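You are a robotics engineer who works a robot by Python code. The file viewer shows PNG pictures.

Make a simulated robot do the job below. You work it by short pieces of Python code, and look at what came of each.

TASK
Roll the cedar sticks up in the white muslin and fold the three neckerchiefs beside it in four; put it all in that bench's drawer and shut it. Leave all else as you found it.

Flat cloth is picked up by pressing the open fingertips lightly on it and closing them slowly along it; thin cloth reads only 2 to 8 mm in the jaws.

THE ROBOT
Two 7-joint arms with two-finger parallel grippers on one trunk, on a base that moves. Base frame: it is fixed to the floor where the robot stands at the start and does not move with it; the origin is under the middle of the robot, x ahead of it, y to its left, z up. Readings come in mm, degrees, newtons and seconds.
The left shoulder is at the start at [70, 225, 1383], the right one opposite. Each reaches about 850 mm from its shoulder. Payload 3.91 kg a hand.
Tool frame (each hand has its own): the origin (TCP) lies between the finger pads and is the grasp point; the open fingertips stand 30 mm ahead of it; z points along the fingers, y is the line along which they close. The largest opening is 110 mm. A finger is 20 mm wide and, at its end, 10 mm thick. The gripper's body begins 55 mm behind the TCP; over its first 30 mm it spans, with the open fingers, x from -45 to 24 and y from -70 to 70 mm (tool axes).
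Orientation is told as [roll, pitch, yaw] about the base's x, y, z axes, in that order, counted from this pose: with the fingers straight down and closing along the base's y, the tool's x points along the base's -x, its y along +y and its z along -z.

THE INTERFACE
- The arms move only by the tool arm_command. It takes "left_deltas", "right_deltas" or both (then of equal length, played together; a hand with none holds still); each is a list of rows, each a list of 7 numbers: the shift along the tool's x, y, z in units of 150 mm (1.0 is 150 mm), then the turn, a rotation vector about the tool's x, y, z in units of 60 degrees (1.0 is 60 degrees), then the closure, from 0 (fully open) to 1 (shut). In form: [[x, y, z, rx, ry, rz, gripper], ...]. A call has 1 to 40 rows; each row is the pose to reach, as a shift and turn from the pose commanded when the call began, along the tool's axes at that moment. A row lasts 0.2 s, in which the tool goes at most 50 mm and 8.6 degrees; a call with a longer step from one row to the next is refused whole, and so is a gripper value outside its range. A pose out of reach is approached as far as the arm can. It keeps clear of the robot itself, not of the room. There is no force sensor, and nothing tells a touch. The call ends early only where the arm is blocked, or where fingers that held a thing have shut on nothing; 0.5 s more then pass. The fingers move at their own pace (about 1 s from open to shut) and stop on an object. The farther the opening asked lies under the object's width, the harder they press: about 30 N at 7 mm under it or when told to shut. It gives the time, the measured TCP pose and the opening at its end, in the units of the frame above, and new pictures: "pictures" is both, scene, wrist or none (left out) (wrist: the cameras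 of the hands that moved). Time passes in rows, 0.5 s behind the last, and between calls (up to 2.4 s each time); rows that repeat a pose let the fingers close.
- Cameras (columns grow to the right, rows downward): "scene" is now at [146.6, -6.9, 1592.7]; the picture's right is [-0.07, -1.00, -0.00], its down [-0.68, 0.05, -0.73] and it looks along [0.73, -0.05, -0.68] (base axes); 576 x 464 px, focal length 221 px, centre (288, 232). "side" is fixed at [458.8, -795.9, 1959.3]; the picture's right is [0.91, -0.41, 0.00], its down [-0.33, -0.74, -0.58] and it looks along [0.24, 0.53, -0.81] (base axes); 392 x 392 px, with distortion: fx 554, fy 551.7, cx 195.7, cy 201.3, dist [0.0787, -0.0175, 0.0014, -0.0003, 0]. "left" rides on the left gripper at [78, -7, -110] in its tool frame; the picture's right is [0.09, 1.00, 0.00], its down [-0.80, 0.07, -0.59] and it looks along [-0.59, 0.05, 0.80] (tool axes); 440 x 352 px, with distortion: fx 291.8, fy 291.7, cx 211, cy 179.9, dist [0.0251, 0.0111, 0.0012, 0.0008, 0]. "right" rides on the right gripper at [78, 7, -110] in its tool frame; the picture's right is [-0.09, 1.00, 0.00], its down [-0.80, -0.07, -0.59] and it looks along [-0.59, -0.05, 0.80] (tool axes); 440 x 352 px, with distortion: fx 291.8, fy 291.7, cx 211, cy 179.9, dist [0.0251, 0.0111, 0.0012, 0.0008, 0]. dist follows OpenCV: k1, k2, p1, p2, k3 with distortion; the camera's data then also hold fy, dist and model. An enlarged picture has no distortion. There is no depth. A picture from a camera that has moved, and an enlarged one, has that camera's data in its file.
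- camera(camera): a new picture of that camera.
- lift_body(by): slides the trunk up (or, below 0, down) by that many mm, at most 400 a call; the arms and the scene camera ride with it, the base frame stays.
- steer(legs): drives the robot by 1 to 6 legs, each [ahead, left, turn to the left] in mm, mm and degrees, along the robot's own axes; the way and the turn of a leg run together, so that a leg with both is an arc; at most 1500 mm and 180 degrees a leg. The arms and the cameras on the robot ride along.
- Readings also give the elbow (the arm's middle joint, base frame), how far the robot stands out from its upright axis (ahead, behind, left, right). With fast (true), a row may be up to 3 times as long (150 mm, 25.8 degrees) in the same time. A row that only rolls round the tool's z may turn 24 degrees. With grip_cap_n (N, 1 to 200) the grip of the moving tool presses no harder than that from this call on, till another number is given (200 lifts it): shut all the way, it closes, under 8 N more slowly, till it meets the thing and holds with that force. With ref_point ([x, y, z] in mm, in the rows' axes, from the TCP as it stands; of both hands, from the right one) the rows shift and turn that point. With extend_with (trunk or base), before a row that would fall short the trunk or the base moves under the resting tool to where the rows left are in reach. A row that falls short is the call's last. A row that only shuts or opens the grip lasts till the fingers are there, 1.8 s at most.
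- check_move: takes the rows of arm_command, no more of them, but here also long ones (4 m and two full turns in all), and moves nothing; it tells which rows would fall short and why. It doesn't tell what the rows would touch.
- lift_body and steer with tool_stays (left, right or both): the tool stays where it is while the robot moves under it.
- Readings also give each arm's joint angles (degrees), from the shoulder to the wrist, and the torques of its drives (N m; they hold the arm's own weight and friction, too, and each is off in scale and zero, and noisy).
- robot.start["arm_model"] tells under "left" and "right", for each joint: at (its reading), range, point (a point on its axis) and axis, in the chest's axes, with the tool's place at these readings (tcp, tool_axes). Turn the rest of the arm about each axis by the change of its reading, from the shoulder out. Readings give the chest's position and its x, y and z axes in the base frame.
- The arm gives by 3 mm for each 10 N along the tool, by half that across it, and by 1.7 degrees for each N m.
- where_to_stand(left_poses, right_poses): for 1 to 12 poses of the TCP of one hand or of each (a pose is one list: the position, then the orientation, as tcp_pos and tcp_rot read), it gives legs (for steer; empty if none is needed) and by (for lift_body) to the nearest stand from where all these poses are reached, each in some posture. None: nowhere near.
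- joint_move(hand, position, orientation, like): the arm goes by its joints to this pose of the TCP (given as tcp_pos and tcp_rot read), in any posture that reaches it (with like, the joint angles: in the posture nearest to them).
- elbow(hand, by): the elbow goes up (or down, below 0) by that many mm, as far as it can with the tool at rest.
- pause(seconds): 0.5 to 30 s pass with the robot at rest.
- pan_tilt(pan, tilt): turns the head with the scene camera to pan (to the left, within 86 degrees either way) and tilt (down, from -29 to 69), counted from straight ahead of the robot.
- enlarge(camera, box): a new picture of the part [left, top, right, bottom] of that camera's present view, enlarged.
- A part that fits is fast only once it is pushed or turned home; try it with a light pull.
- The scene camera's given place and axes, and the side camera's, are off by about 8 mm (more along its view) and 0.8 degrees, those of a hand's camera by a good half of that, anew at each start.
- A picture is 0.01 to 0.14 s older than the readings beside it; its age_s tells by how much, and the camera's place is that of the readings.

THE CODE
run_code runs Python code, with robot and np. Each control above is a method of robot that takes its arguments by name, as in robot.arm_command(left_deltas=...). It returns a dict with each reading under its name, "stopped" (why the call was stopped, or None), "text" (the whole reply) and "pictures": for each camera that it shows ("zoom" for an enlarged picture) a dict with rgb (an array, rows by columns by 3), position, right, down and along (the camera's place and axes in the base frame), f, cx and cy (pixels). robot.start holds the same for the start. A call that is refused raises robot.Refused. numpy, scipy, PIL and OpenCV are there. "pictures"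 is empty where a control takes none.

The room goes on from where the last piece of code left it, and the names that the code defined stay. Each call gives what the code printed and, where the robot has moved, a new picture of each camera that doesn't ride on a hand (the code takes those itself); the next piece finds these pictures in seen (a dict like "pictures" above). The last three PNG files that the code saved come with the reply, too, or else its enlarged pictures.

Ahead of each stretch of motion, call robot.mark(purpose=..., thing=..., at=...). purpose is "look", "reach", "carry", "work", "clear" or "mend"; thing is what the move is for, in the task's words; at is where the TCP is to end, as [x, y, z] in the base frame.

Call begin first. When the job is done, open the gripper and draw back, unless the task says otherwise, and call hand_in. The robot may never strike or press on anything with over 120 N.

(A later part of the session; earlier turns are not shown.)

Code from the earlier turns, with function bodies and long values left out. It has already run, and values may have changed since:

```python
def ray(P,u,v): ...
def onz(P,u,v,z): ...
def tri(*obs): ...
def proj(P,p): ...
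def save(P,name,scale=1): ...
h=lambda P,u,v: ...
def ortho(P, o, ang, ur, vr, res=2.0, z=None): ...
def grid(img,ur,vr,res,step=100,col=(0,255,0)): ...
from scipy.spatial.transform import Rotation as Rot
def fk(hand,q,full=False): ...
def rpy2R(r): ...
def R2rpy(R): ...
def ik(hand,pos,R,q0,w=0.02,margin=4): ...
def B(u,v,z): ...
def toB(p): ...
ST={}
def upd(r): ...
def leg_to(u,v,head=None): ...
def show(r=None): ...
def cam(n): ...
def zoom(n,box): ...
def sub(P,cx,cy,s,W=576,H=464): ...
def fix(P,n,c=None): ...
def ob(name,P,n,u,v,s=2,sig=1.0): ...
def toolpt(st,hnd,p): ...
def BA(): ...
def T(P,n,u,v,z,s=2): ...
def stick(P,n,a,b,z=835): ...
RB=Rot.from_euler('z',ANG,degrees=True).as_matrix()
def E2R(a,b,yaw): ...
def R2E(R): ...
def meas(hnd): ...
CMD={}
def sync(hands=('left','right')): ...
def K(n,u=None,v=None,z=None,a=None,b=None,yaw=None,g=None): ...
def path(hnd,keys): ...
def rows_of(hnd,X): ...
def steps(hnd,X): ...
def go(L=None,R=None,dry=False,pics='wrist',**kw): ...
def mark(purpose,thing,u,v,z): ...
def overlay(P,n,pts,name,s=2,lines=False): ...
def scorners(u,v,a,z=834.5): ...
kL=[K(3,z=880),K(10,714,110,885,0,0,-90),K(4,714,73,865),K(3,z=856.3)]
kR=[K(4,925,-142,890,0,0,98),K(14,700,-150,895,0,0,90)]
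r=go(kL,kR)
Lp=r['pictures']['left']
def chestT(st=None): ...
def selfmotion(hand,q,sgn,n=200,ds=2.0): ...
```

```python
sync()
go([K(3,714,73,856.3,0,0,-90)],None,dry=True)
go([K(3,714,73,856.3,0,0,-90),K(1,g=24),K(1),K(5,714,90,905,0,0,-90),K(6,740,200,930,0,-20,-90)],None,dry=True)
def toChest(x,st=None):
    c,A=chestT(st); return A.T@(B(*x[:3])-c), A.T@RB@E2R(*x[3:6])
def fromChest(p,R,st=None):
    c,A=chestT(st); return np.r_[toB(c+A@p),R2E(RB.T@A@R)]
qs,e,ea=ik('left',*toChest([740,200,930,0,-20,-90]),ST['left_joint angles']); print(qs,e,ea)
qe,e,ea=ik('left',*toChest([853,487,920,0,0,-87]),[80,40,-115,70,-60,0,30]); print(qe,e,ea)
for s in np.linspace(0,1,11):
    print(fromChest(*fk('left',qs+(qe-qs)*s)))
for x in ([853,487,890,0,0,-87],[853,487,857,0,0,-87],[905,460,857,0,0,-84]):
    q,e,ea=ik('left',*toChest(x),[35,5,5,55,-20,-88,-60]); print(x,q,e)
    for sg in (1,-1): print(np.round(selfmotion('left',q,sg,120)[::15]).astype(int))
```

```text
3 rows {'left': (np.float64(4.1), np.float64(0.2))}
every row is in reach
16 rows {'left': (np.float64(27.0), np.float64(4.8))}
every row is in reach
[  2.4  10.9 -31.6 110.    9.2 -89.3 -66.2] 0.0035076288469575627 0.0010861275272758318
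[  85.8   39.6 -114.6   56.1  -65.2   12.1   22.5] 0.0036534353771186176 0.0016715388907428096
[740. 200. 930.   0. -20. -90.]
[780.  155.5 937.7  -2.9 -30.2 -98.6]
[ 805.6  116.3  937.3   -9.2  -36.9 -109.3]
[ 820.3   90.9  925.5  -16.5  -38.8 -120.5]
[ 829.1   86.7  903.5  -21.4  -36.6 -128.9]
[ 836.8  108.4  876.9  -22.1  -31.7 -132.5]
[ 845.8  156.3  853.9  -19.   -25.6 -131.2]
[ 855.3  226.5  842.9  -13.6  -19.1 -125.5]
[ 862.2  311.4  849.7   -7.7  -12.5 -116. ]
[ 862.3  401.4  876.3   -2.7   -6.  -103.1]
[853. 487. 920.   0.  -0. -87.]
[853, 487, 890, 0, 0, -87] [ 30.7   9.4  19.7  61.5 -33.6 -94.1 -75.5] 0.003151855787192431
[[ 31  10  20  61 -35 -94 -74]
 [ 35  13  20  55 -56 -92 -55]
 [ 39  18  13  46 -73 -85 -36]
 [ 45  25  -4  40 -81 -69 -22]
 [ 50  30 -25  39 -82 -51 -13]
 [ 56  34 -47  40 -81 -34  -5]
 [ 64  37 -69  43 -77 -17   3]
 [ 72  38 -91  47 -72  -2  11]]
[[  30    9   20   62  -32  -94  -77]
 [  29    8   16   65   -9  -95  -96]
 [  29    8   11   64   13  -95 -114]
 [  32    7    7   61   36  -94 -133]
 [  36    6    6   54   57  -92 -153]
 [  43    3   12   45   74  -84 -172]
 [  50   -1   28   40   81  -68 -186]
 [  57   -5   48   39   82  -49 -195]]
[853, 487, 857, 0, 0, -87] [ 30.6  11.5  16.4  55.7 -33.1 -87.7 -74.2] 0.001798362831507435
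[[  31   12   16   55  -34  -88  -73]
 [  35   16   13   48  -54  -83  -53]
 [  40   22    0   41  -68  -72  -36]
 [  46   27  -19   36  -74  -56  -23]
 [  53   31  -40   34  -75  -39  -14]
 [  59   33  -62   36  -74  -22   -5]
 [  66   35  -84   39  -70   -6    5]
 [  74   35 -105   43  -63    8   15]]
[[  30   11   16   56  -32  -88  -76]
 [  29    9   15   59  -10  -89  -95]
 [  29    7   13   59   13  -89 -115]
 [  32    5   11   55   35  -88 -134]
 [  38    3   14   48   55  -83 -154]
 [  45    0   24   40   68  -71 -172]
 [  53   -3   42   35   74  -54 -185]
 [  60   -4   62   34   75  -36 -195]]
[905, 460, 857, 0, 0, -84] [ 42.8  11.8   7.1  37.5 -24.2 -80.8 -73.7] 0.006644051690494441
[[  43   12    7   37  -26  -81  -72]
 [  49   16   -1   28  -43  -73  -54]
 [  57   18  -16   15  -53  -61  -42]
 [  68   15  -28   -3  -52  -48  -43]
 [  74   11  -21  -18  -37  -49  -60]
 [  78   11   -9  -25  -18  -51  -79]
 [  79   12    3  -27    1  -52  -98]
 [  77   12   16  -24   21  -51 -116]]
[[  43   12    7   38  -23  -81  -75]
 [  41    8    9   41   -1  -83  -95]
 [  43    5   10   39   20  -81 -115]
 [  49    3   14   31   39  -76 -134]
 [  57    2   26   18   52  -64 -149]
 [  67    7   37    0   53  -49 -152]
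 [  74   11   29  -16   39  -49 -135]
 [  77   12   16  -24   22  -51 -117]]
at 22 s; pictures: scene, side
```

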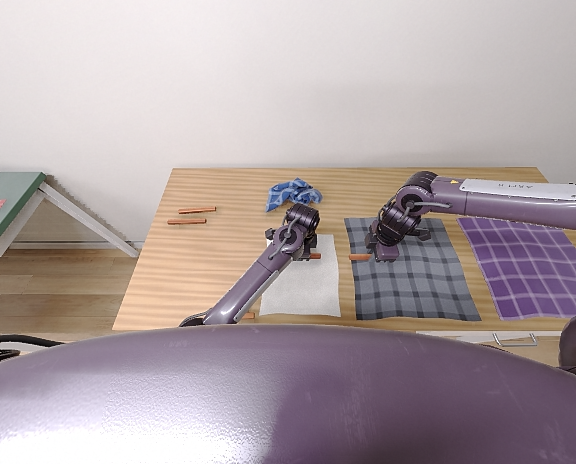

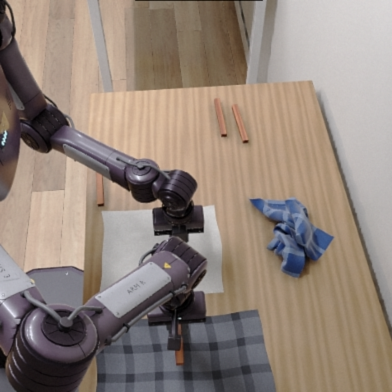

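```python
def brief(r): print([l for l in r['text'].split('\n') if 'reach' in l or 'short' in l or 'block' in l])
_go=go
def go(L=None,R=None,dry=False,pics='wrist',**kw):
    r=_go(L,R,dry,pics,**kw)
    if r is not None and ('out of reach' in r['text'] or r['stopped']):
        brief(r); sync([h for h,k in(('left',L),('right',R)) if k is not None])
    return r
mark('carry','the cedar sticks',714,73,856)
r=go([K(3,714,73,856.5,0,0,-90),K(1,g=25)])
Lp=r['pictures']['left']
overlay(Lp,'left',scorners(714,73,0,835.5),'a.png')
```

```text
left at [713.4  73.8 856.4  -0.   -0.4 -90. ] err [-0.6  0.8 -0.1 -0.  -0.4  0. ] open 24.8 q [ 11  -7 -39  82  10 -95 -62]
at 24 s; pictures: scene, side, a.png
```

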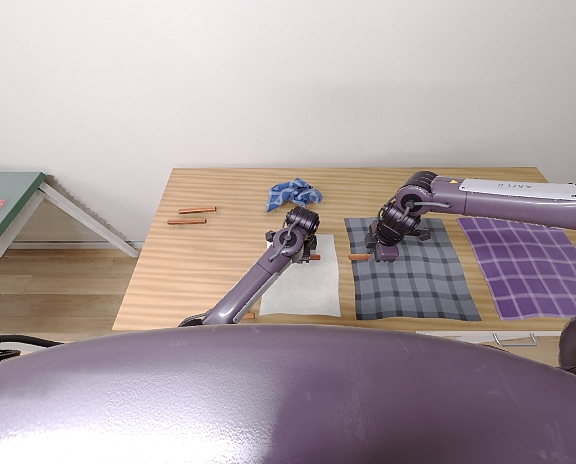

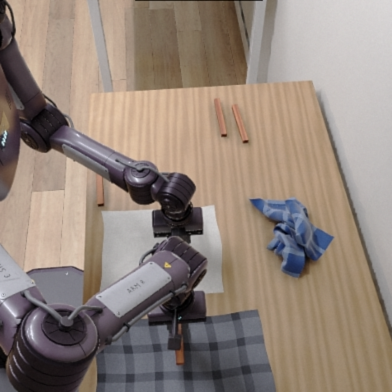

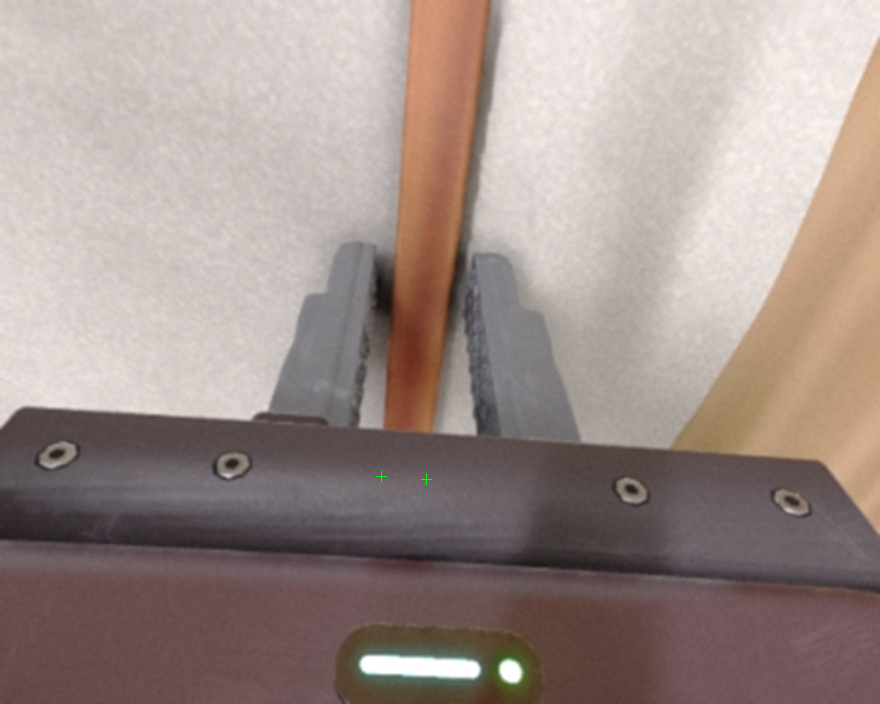

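```python
sync()
kL=[K(3,714,76,880,0,0,-90),K(7,775,280,888,0,-3,-89),K(7,852.7,487.4,874,0,0,-87,34)]
kR=[K(4,698,-135,895),K(9,679,65,885,0,0,90),K(4,679,73.5,868),K(3,z=857.7)]
go(kL,kR,dry=True)
mark('carry','the cedar sticks',679,73.5,858)
r=go(kL,kR)
Lp=r['pictures']['left'];Rp=r['pictures']['right']
overlay(Lp,'left',scorners(852.7,487.4,2.9)+scorners(904.8,460.5,5.9),'a.png'); overlay(Rp,'right',[(713.4+d,v,836) for d in(-7.5,7.5) for v in (20,50,80,110)],'b.png')
```

```text
20 rows {'left': (np.float64(42.1), np.float64(0.7)), 'right': (np.float64(31.1), np.float64(0.1))}
every row is in reach
left at [854.1 486.3 872.6  -0.2   0.1 -87. ] err [ 1.4 -1.1 -1.4 -0.2  0.1 -0. ] open 33.7 q [ 28   8  15  64  -7 -93 -98]
right at [678.5  73.3 857.2  -0.1   0.2  89.8] err [-0.5 -0.2 -0.5 -0.1  0.2 -0.2] open 14.9 q [  78   17 -114   93  -63  -13   76]
at 29 s; pictures: scene, side, a.png, b.png
```

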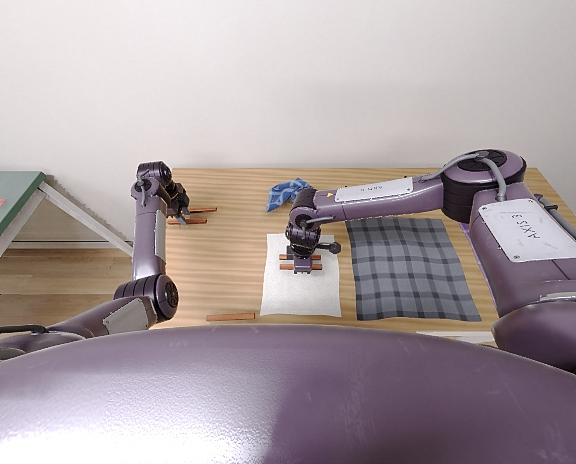

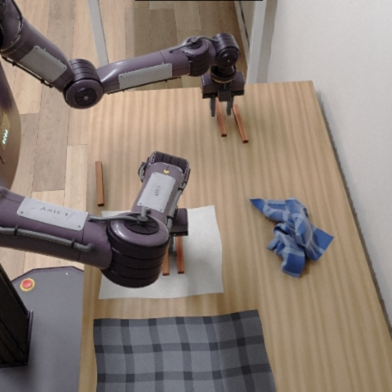

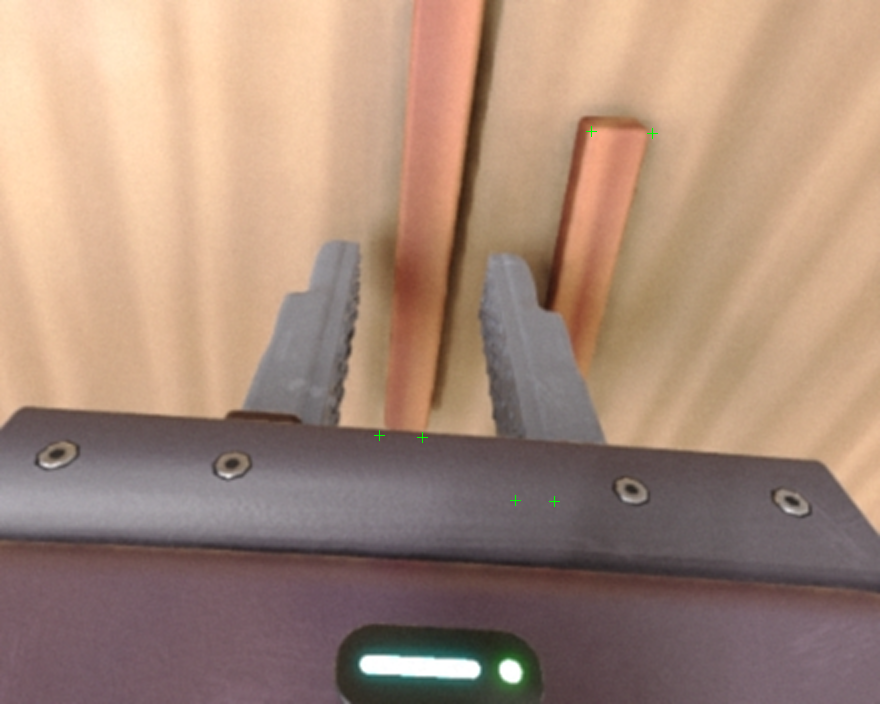

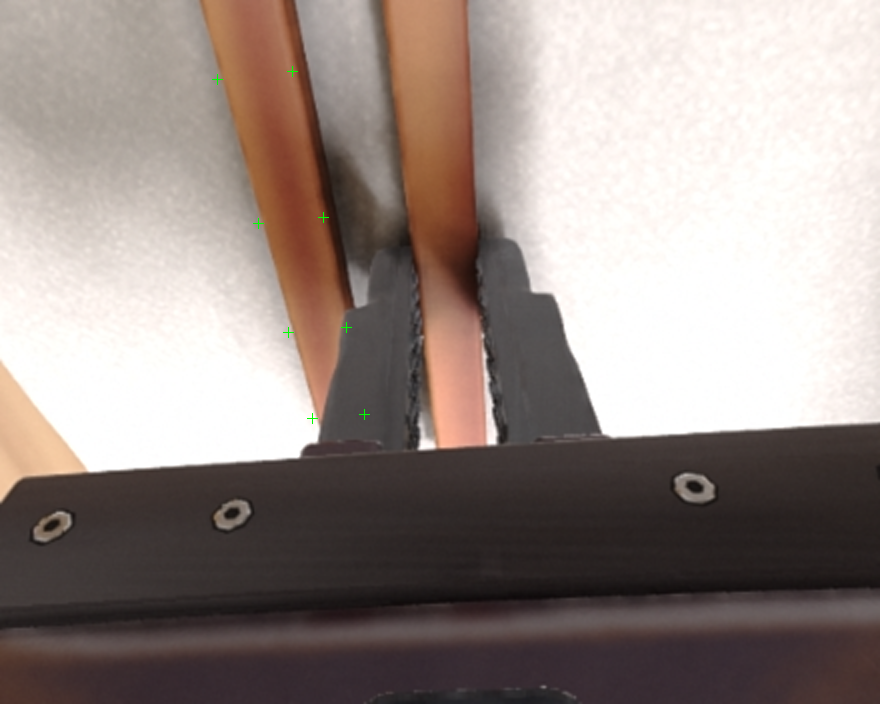

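```python
mark('clear','the cedar sticks',770,-130,900)
r=go(None,[K(1,g=23),K(3,z=882),K(9,770,-130,900,g=40)],pics=None)
mark('reach','the cedar sticks',853,487,873)
r=upd(robot.elbow(hand='left',by=190)); show(r); brief(r)
```

```text
right at [ 769.9 -130.3  899.8   -0.    -0.1   89.9] err [-0.1 -0.3 -0.2 -0.  -0.1 -0.1] open 39.9 q [  88   43 -118   90  -60   -1   47]
left [854.9 486.3 872.9] [ -0.2  -0.2 -86.9] open 33.7 q [ 52.  32. -36.  39. -80. -42. -10.] elb [ 561.  491. 1173.]
right [ 769.9 -129.8  899.8] [-0.1  0.  89.9] open 39.9 q [  88.   43. -118.   90.  -61.   -1.   47.] elb [ 583. -302. 1307.]
t 35.6 base [277.1 112. ] -19.4 chest z 1321.9 stopped None
['left hand out of reach, approached as far as the arm can: row 1']
at 36 s; pictures: scene, side
```

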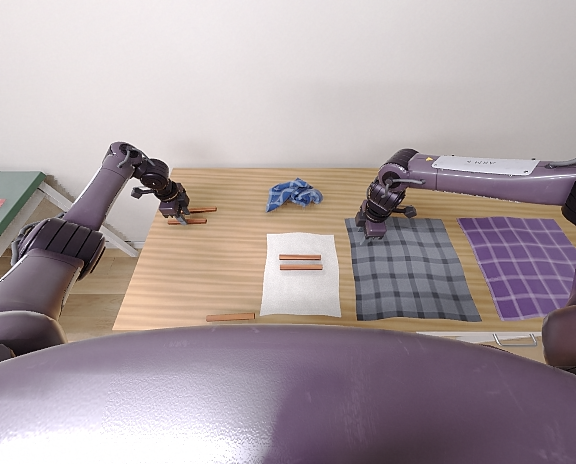

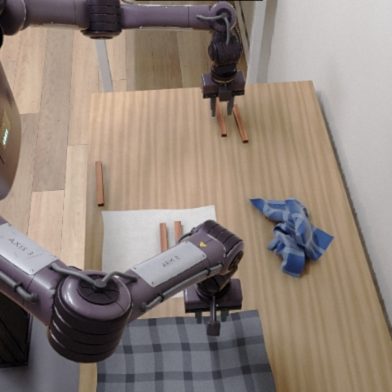

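```python
sync()
mark('reach','the cedar sticks',853.5,487.5,858)
r=go([K(3,853.5,487.5,858,0,0,-87),K(1,g=0)])
kL=[K(3,851,483,880),K(12,700,105,885,0,0,-90),K(4,696,73.5,874)]
go(kL,None,dry=True)
Z=zoom('scene',[255,225,345,320]); overlay(Z,'scene',scorners(713.4,73.5,0,836)+scorners(678.5,73.5,0,836),'a.png')
```

```text
left at [852.3 488.  857.6   0.2  -0.1 -87. ] err [-1.2  0.5 -0.4  0.2 -0.1 -0. ] open 14.9 q [ 50  32 -37  38 -77 -41 -12]
19 rows {'left': (np.float64(47.4), np.float64(0.4))}
every row is in reach
at 38 s; pictures: scene, side, a.png
```

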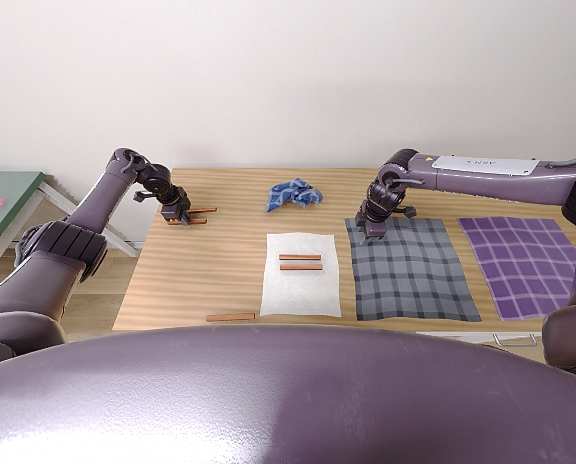

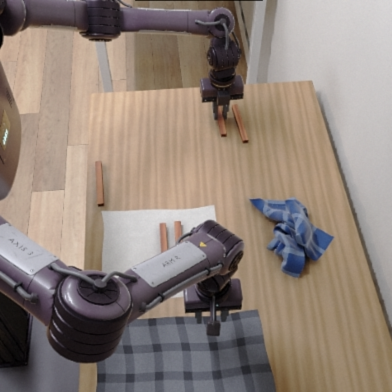

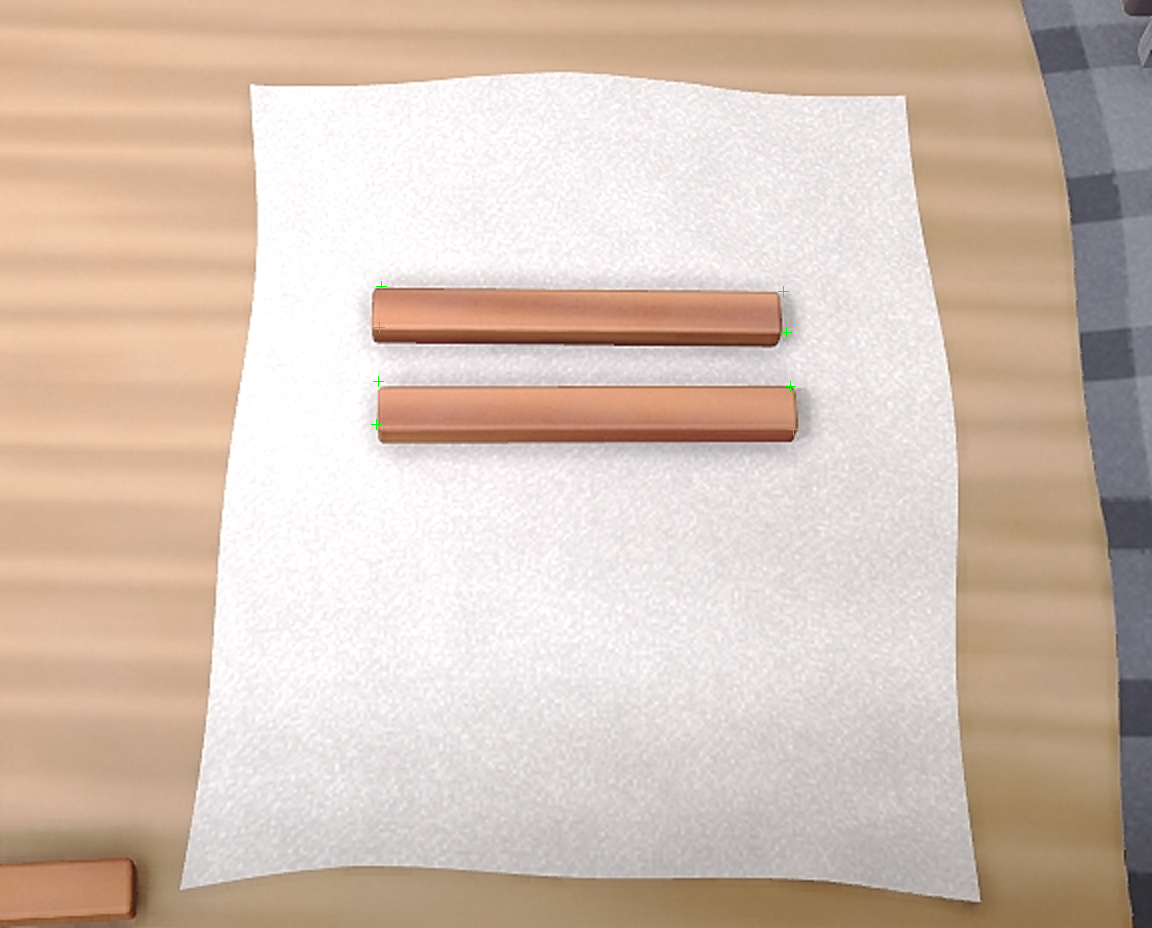

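```python
sync()
kL=[K(3,851,483,880),K(12,699,100,886,0,0,-90),K(4,695.7,73.5,877)]
mark('carry','the cedar sticks',695.7,73.5,867)
r=go(kL); show(r)
overlay(r['pictures']['left'],'left',[(c+d,v,836) for c in(713.4,678.) for d in(-7.5,7.5) for v in (20,50,80,110)],'a.png')
```

```text
left at [694.4  73.5 878.3  -0.1  -0.1 -90.1] err [-1.3  0.   1.3 -0.1 -0.1 -0.1] open 14.9 q [  74    4 -105   79  -71  -13   75]
left [694.4  73.5 878.3] [  0.1  -0.1 -90.1] open 14.9 q [  74.    4. -105.   79.  -71.  -13.   75.] elb [ 636.  342. 1236.]
right [ 769.9 -131.   899.5] [-0.1  0.  89.9] open 39.9 q [  88.   43. -118.   90.  -60.   -1.   47.] elb [ 584. -300. 1307.]
t 42.6 base [277.1 112. ] -19.4 chest z 1322.6 stopped None
at 43 s; pictures: scene, side, a.png
```

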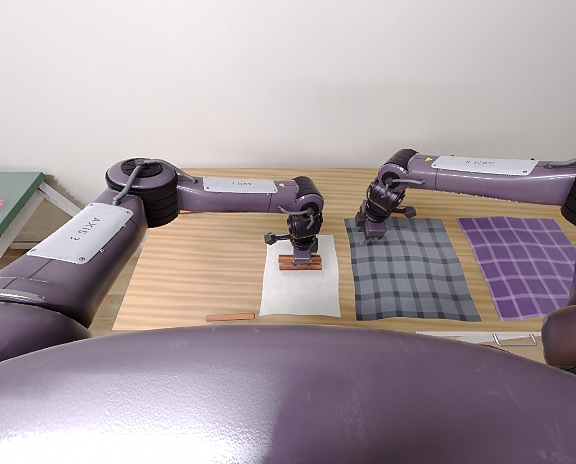

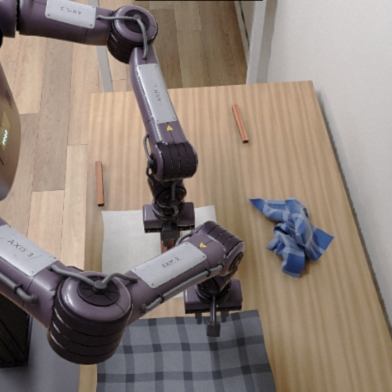

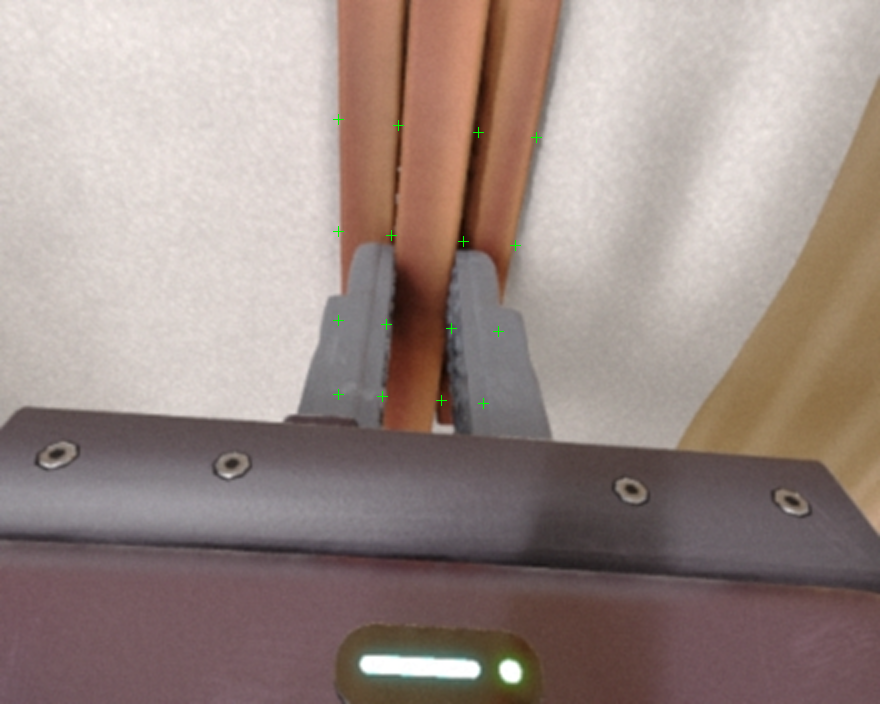

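```python
sync()
mark('carry','the cedar sticks',696,73.5,867)
r=go([K(3,696,73.5,867,0,0,-90),K(1,g=24)],pics=None)
kL=[K(3,698,78,885),K(11,885,430,890,0,0,-85,36),K(4,904,461,870,0,0,-84),K(3,z=856)]
go(kL,dry=True)
mark('reach','the cedar sticks',904,461,856)
r=go(kL)
save(r['pictures']['left'],'b.png',1.5)
Z=zoom('scene',[255,225,345,320]); save(Z,'a.png',1.5)
```

```text
left at [696.3  73.8 867.3  -0.    0.  -90.1] err [ 0.3  0.3  0.3 -0.   0.  -0.1] open 23.8 q [  73    3 -105   77  -70  -13   74]
21 rows {'left': (np.float64(50.3), np.float64(0.6))}
every row is in reach
Traceback (most recent call last):
  File "code27", line 8, in <module>
    r=go(kL)
  File "code22", line 5, in go
    r=_go(L,R,dry,pics,**kw)
  File "code13", line 38, in go
    r=upd(robot.arm_command(**args,**kw))
          ~~~~~~~~~~~~~~~~~^^^^^^^^^^^^^
Refused: row 9 steps farther than a row can; nothing moved
at 44 s; pictures: scene, side
```

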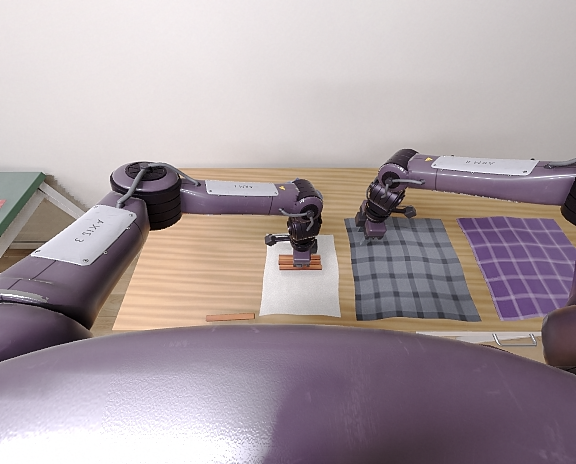

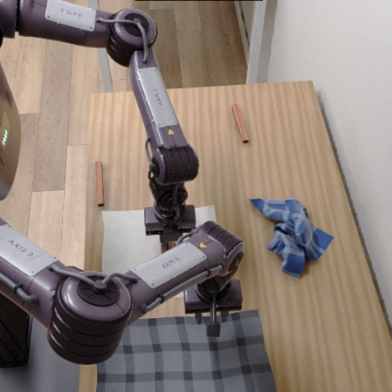

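```python
kL=[K(3,698,78,885),K(12,885,430,890,0,0,-85,36),K(4,904,461,870,0,0,-84),K(3,z=856)]
r=go(kL)
save(r['pictures']['left'],'b.png',1.5)
Z=zoom('scene',[255,225,345,320]); save(Z,'a.png',1.5)
```

```text
left at [908.2 462.2 854.8   0.1   0.1 -84.2] err [ 4.2  1.2 -1.2  0.1  0.1 -0.2] open 36.0 q [  74   14 -133   17  -55   36   27]
at 49 s; pictures: scene, side, b.png, a.png
```

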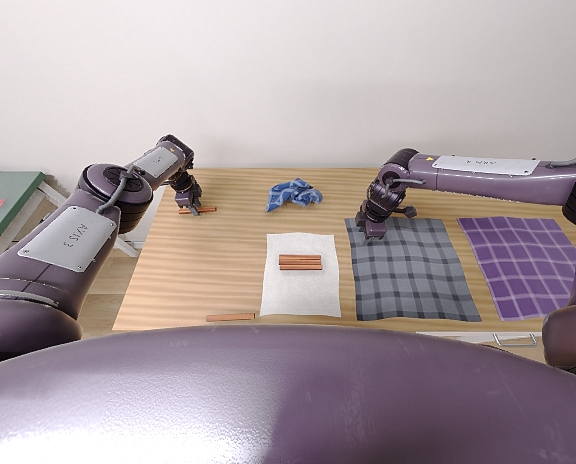

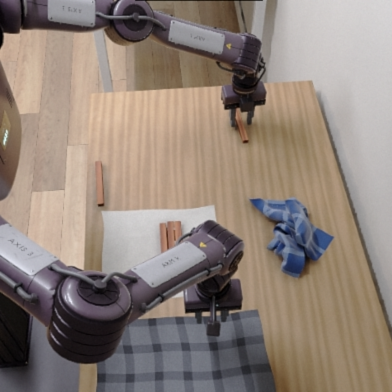

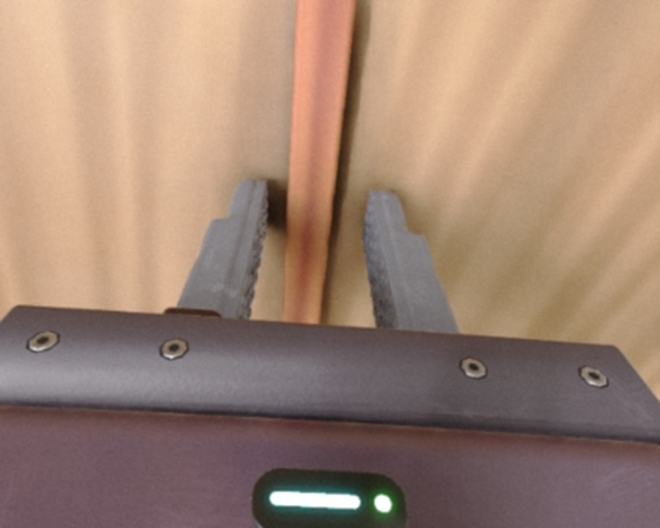

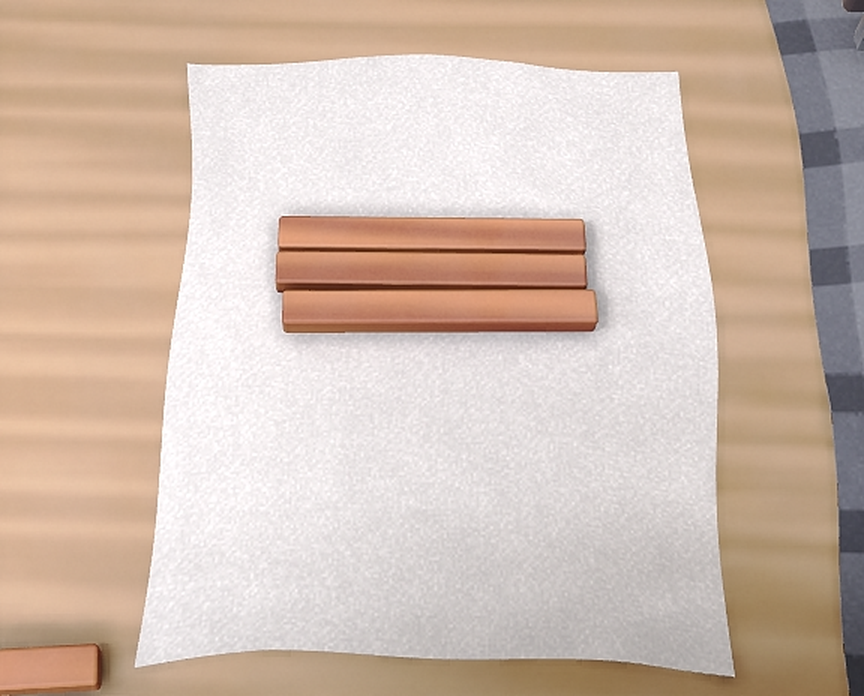

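```python
sync()
mark('reach','the cedar sticks',905,461.5,855)
r=go([K(1,905,461.5,855,g=28),K(1,g=0)],pics=None)
zp=meas('left')[2]; sync()
kL=[K(3,900,455,882),K(13,708,100,898,0,0,-90),K(4,704.5,73.5,884),K(3,z=zp+16.3)]
mark('carry','the cedar sticks',704.5,73.5,871)
r=go(kL)
save(r['pictures']['left'],'b.png',1.5)
Z=zoom('side',[150,200,210,290]); save(Z,'a.png',2)
```

```text
left at [904.7 461.1 854.8   0.2   0.2 -84.2] err [-0.3 -0.4 -0.2  0.1  0.1  0. ] open 14.9 q [  75   15 -130   20  -56   33   25]
left at [702.3  72.3 873.3  -0.3  -0.  -89.7] err [-2.2 -1.2  2.2 -0.3 -0.   0.3] open 14.9 q [  75    3 -106   77  -70  -11   74]
at 55 s; pictures: scene, side, b.png, a.png
```

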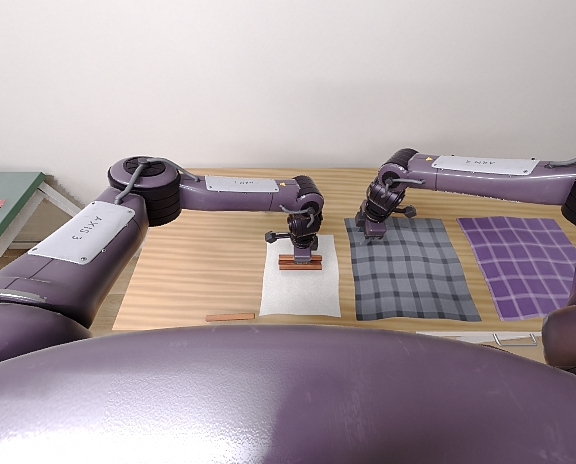

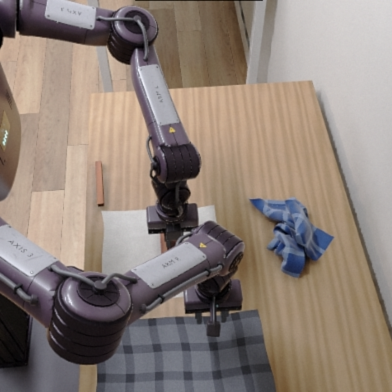

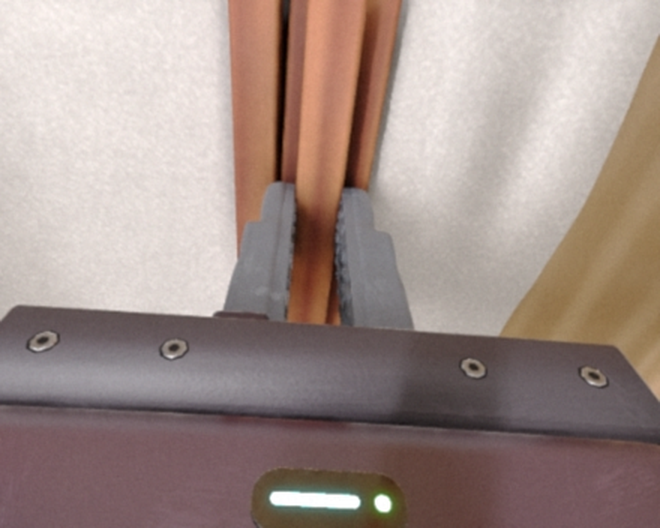

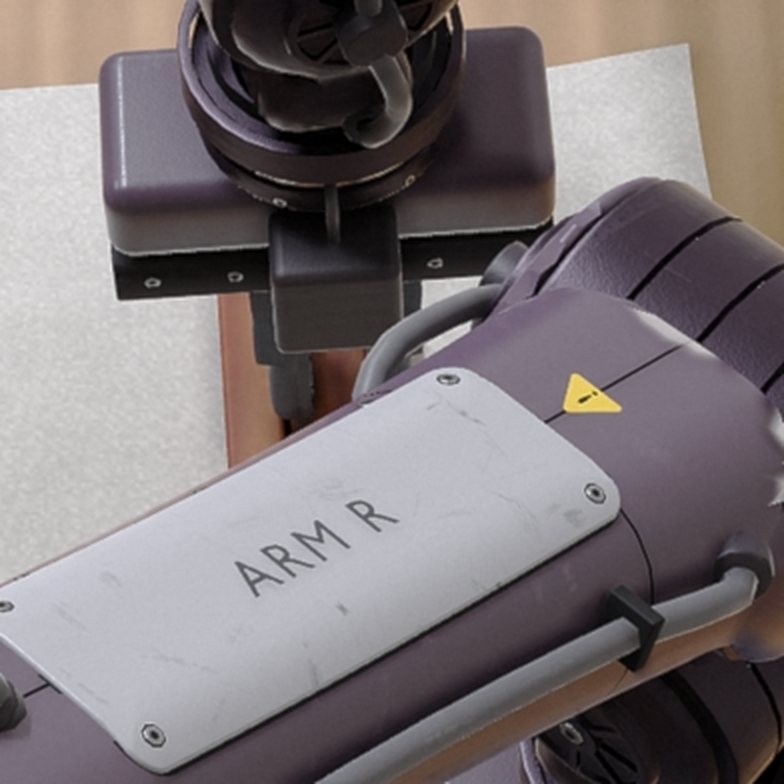

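```python
def sync(hands=('left','right'),rot=False):
    for hnd in hands:
        m=meas(hnd); c=CMD[hnd]; c[:3]=m[:3]
        d=(m[3:6]-c[3:6]+180)%360-180
        if rot or np.abs(d).max()>0.7: c[3:6]+=d
        else: c[3:6]+=0.3*d
sync()
r=go([K(2,704.3,73.5,871,0,0,-90),K(1,g=24)],pics=None)
kL=[K(3,702,76,898),K(10,535,262,892,0,0,-87,36),K(4,521.5,278.5,871,0,0,-86),K(3,z=858)]
go(kL,dry=True)
mark('reach','the cedar sticks',521.5,278.5,858)
r=go(kL)
save(r['pictures']['left'],'b.png',1.5)
Z=zoom('scene',[255,225,345,320]); overlay(Z,'scene',scorners(704.3,73.5,0,850),'a.png')
```

```text
left at [704.4  73.  870.6  -0.2   0.  -90.2] err [ 0.1 -0.5 -0.4 -0.2  0.  -0.2] open 23.8 q [  75    3 -106   76  -70  -11   73]
20 rows {'left': (np.float64(34.9), np.float64(0.4))}
every row is in reach
left at [521.7 278.1 856.6  -0.1  -0.1 -85.9] err [ 0.2 -0.4 -1.4 -0.1 -0.1  0.1] open 35.0 q [  70   47 -119  126  -59  -36   76]
at 61 s; pictures: scene, side, b.png, a.png
```

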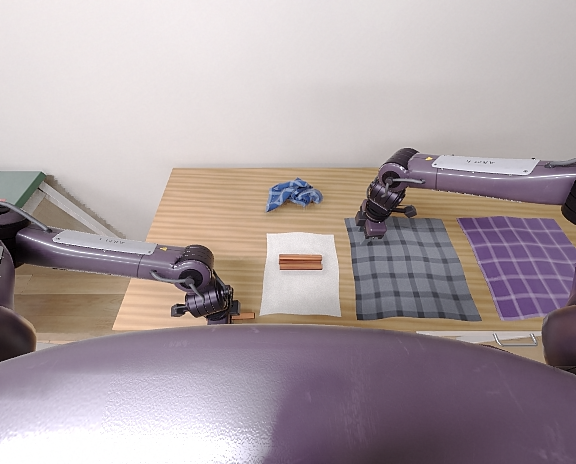

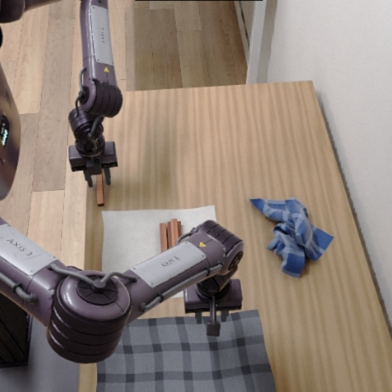

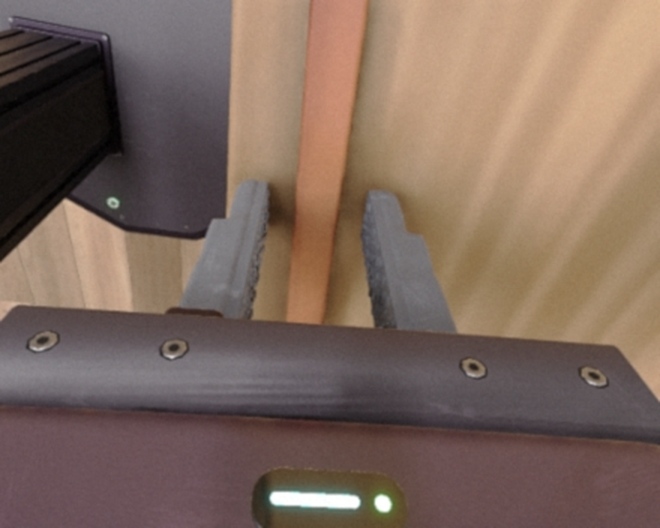

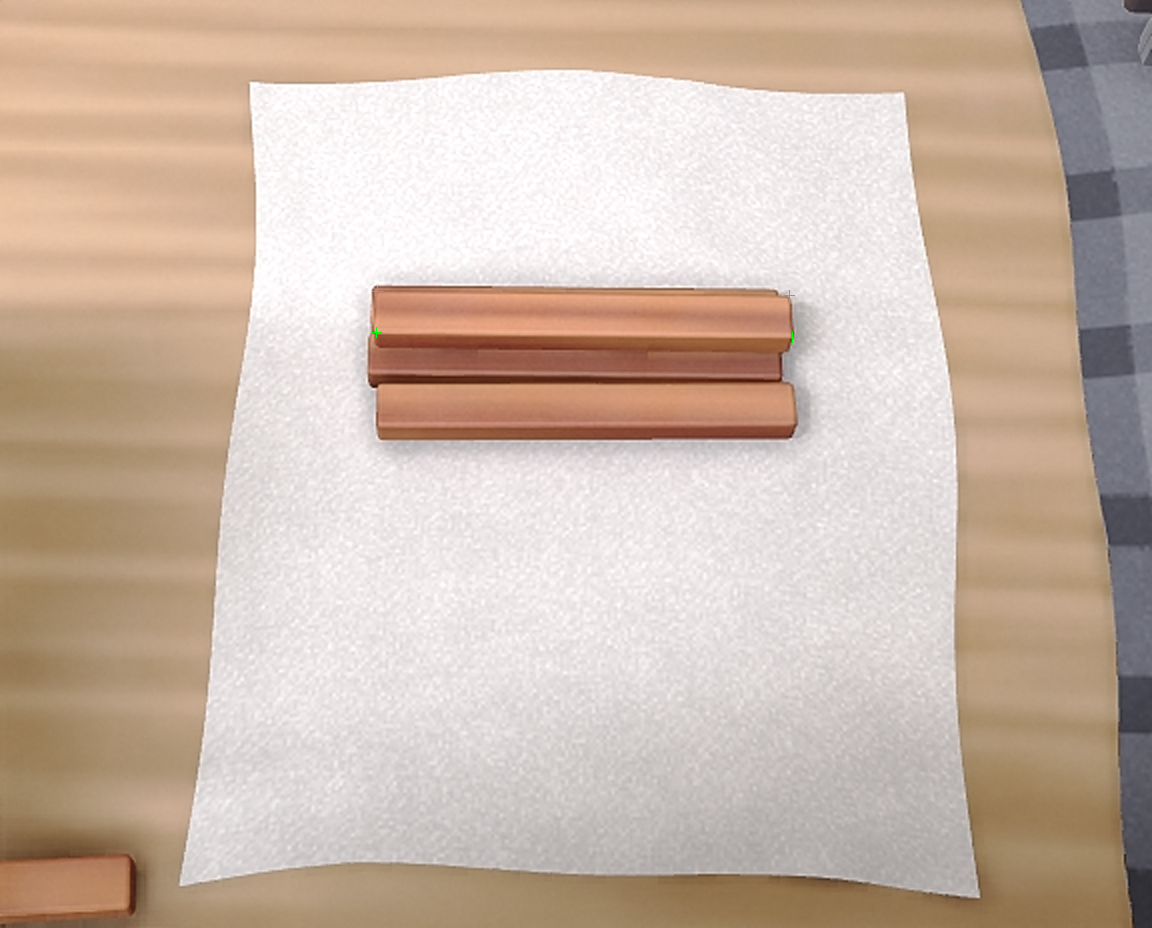

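```python
sync()
r=go([K(1,521.5,278.5,858.3,g=28),K(1,g=0)],pics=None)
sync()
kL=[K(3,525,274,882),K(9,675,90,900,0,0,-90),K(4,686.8,73.5,891),K(2,z=885)]
mark('carry','the cedar sticks',687,73.5,881)
r=go(kL)
save(r['pictures']['left'],'b.png',2)
```

```text
left at [521.8 278.8 858.8  -0.1  -0.  -85.9] err [ 0.3  0.3  0.5 -0.1  0.   0.1] open 14.9 q [  70   47 -119  126  -60  -36   77]
left at [686.   73.8 885.1  -0.1  -0.2 -89.9] err [-0.8  0.3  0.1 -0.1 -0.2  0.1] open 14.9 q [  76    4 -106   82  -71  -12   78]
at 66 s; pictures: scene, side, b.png
```

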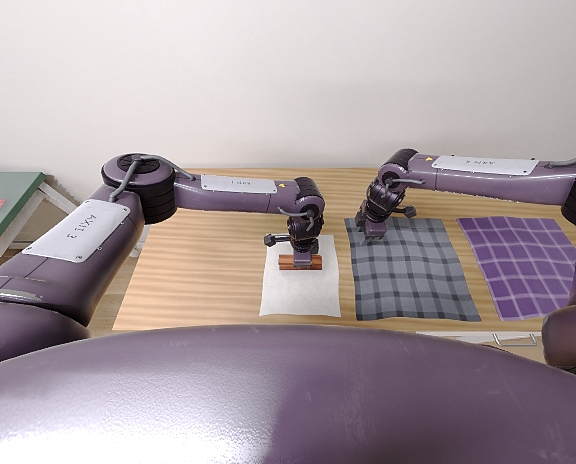

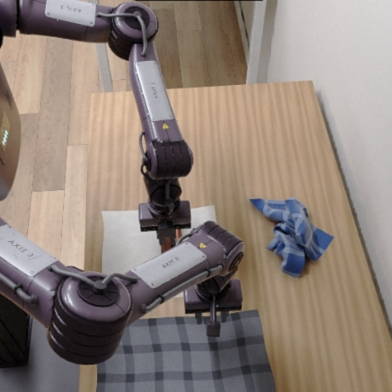

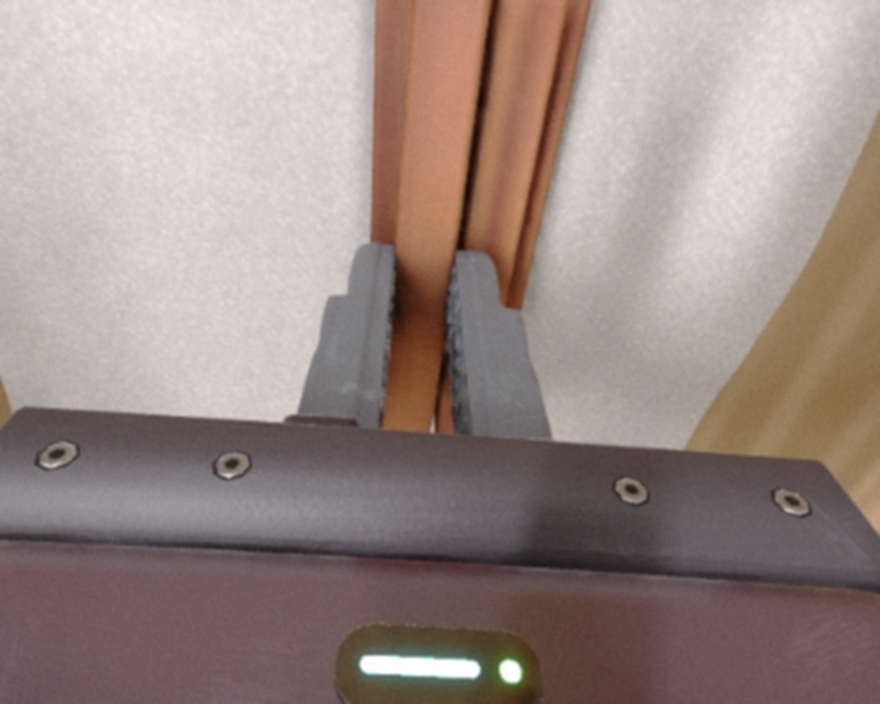

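```python
sync()
r=go([K(2,687.3,73.5,882.2,0,0,-90),K(1,g=24)],pics=None)
kL=[K(3,689,77,902),K(6,780,155,885,g=24),K(4,790,163,858)]
kR=[K(5,775,-115,895),K(5,788,-32,875,g=24),K(3,790,-20,858,0,0,90)]
go(kL,kR,dry=True)
mark('reach','the white muslin',790,163,858)
r=go(kL,kR)
Lp=r['pictures']['left'];Rp=r['pictures']['right']
overlay(Lp,'left',[(808,v,821) for v in(143,163,183)]+[(809.1,194.1,821)],'a.png'); overlay(Rp,'right',[(808,v,821) for v in(0,-20,-40)]+[(807.4,-48,821)],'b.png')
Z=zoom('scene',[245,205,355,325]); save(Z,'c.png',2)
print(r['left_joint torques'],r['right_joint torques'])
```

```text
left at [687.1  72.9 882.9   0.   -0.1 -89.9] err [-0.2 -0.6  0.7  0.  -0.1  0.1] open 23.8 q [  75    4 -106   82  -71  -12   78]
13 rows {'left': (np.float64(27.7), np.float64(0.0)), 'right': (np.float64(22.5), np.float64(0.1))}
every row is in reach
left at [790.5 163.4 858.6  -0.1  -0.1 -89.9] err [ 0.5  0.4  0.6 -0.1 -0.1  0.1] open 23.8 q [  76   10 -109   66  -65   -4   57]
right at [790.3 -19.  857.3  -0.2   0.2  89.9] err [ 0.3  1.  -0.7 -0.2  0.2 -0.1] open 22.8 q [  81   23 -116   75  -60   -2   54]
[13.73, 0.73, 5.84, 1.34, 0.1, -0.09, 0.02] [12.14, 0.56, 5.41, 0.33, -0.03, 0.07, 0.0]
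at 71 s; pictures: scene, side, a.png, b.png, c.png
```

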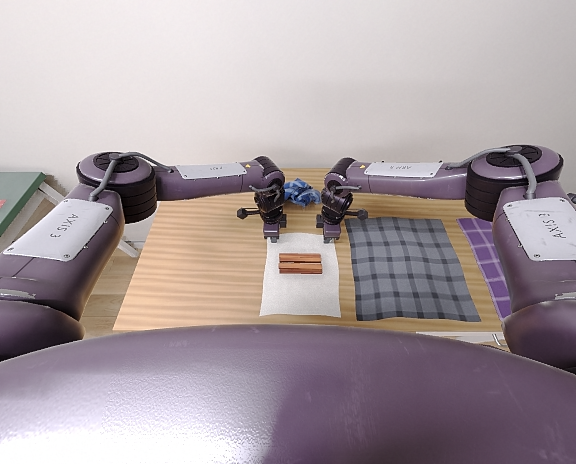

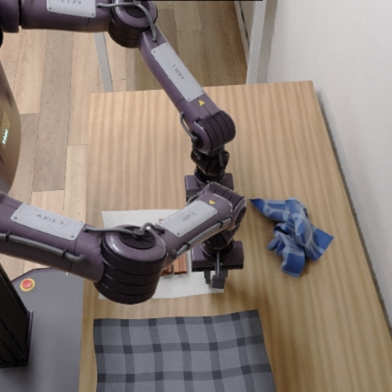

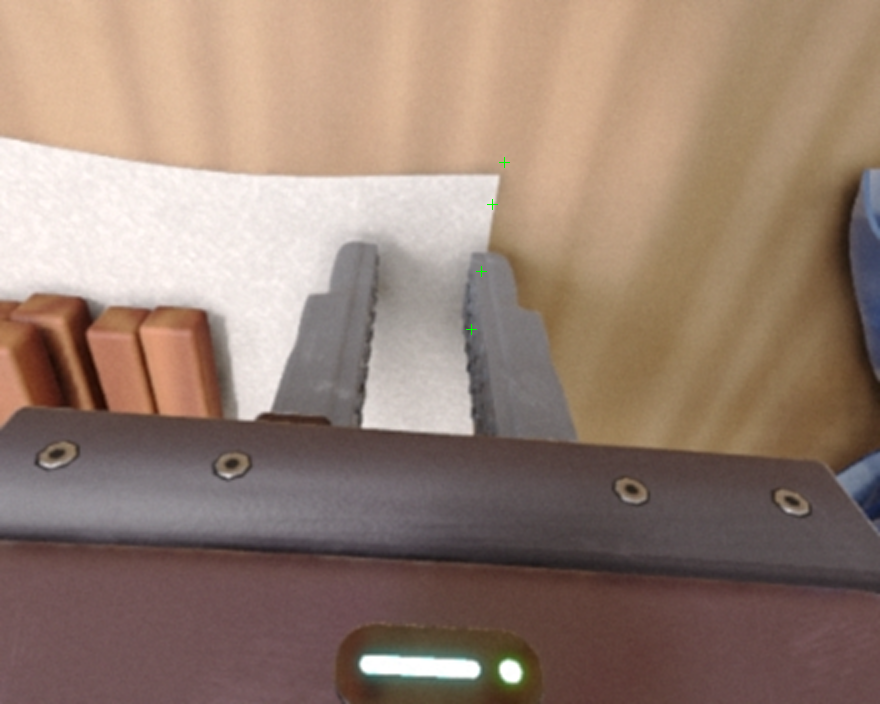

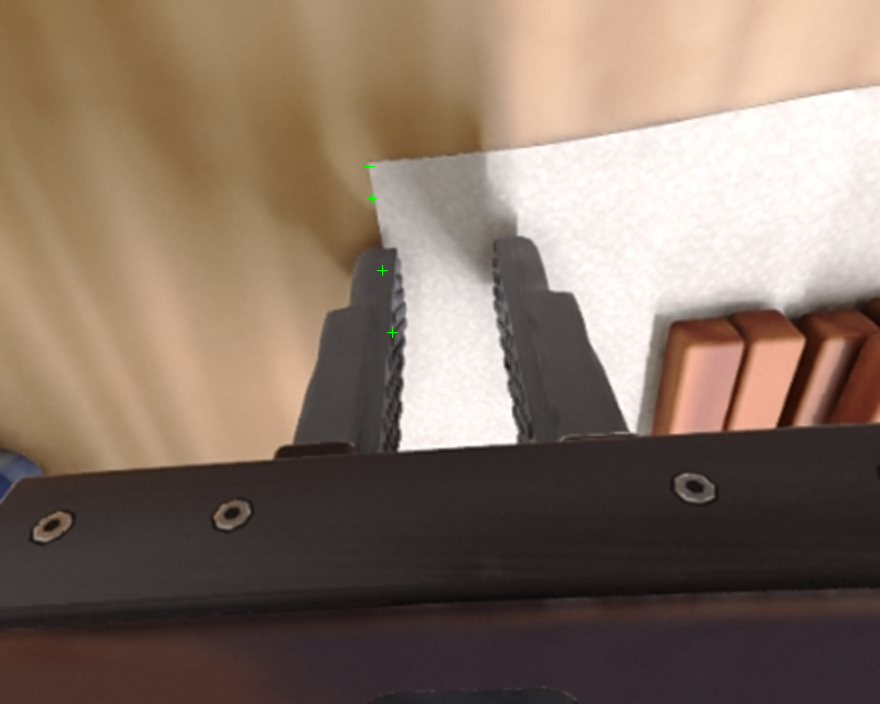

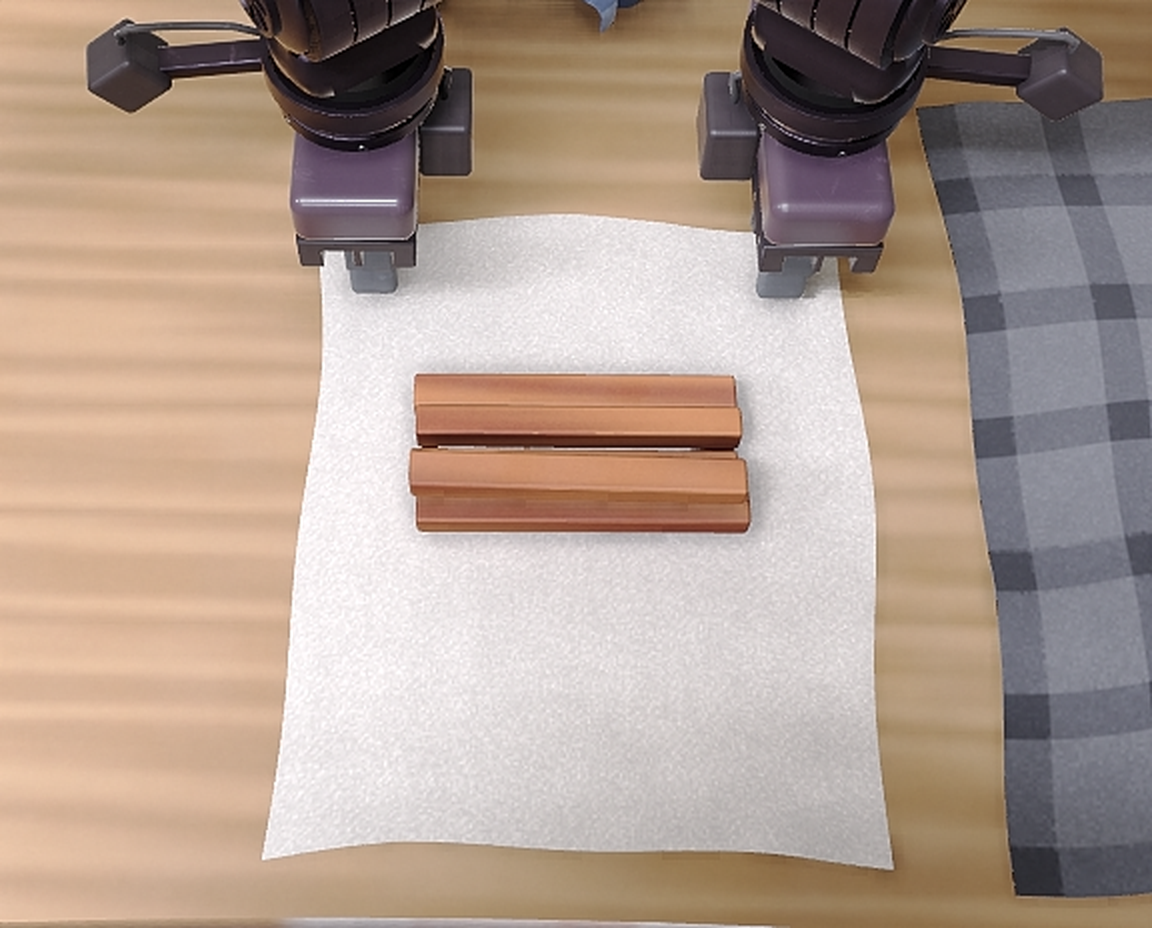

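```python
ZL=zoom('left',[0,120,130,224]); ZR=zoom('right',[310,130,440,234]); Z=zoom('scene',[272,245,328,285])
save(ZL,'a.png',2); save(ZR,'b.png',2); save(Z,'c.png',2)
```

```text
at 71 s; pictures: a.png, b.png, c.png
```

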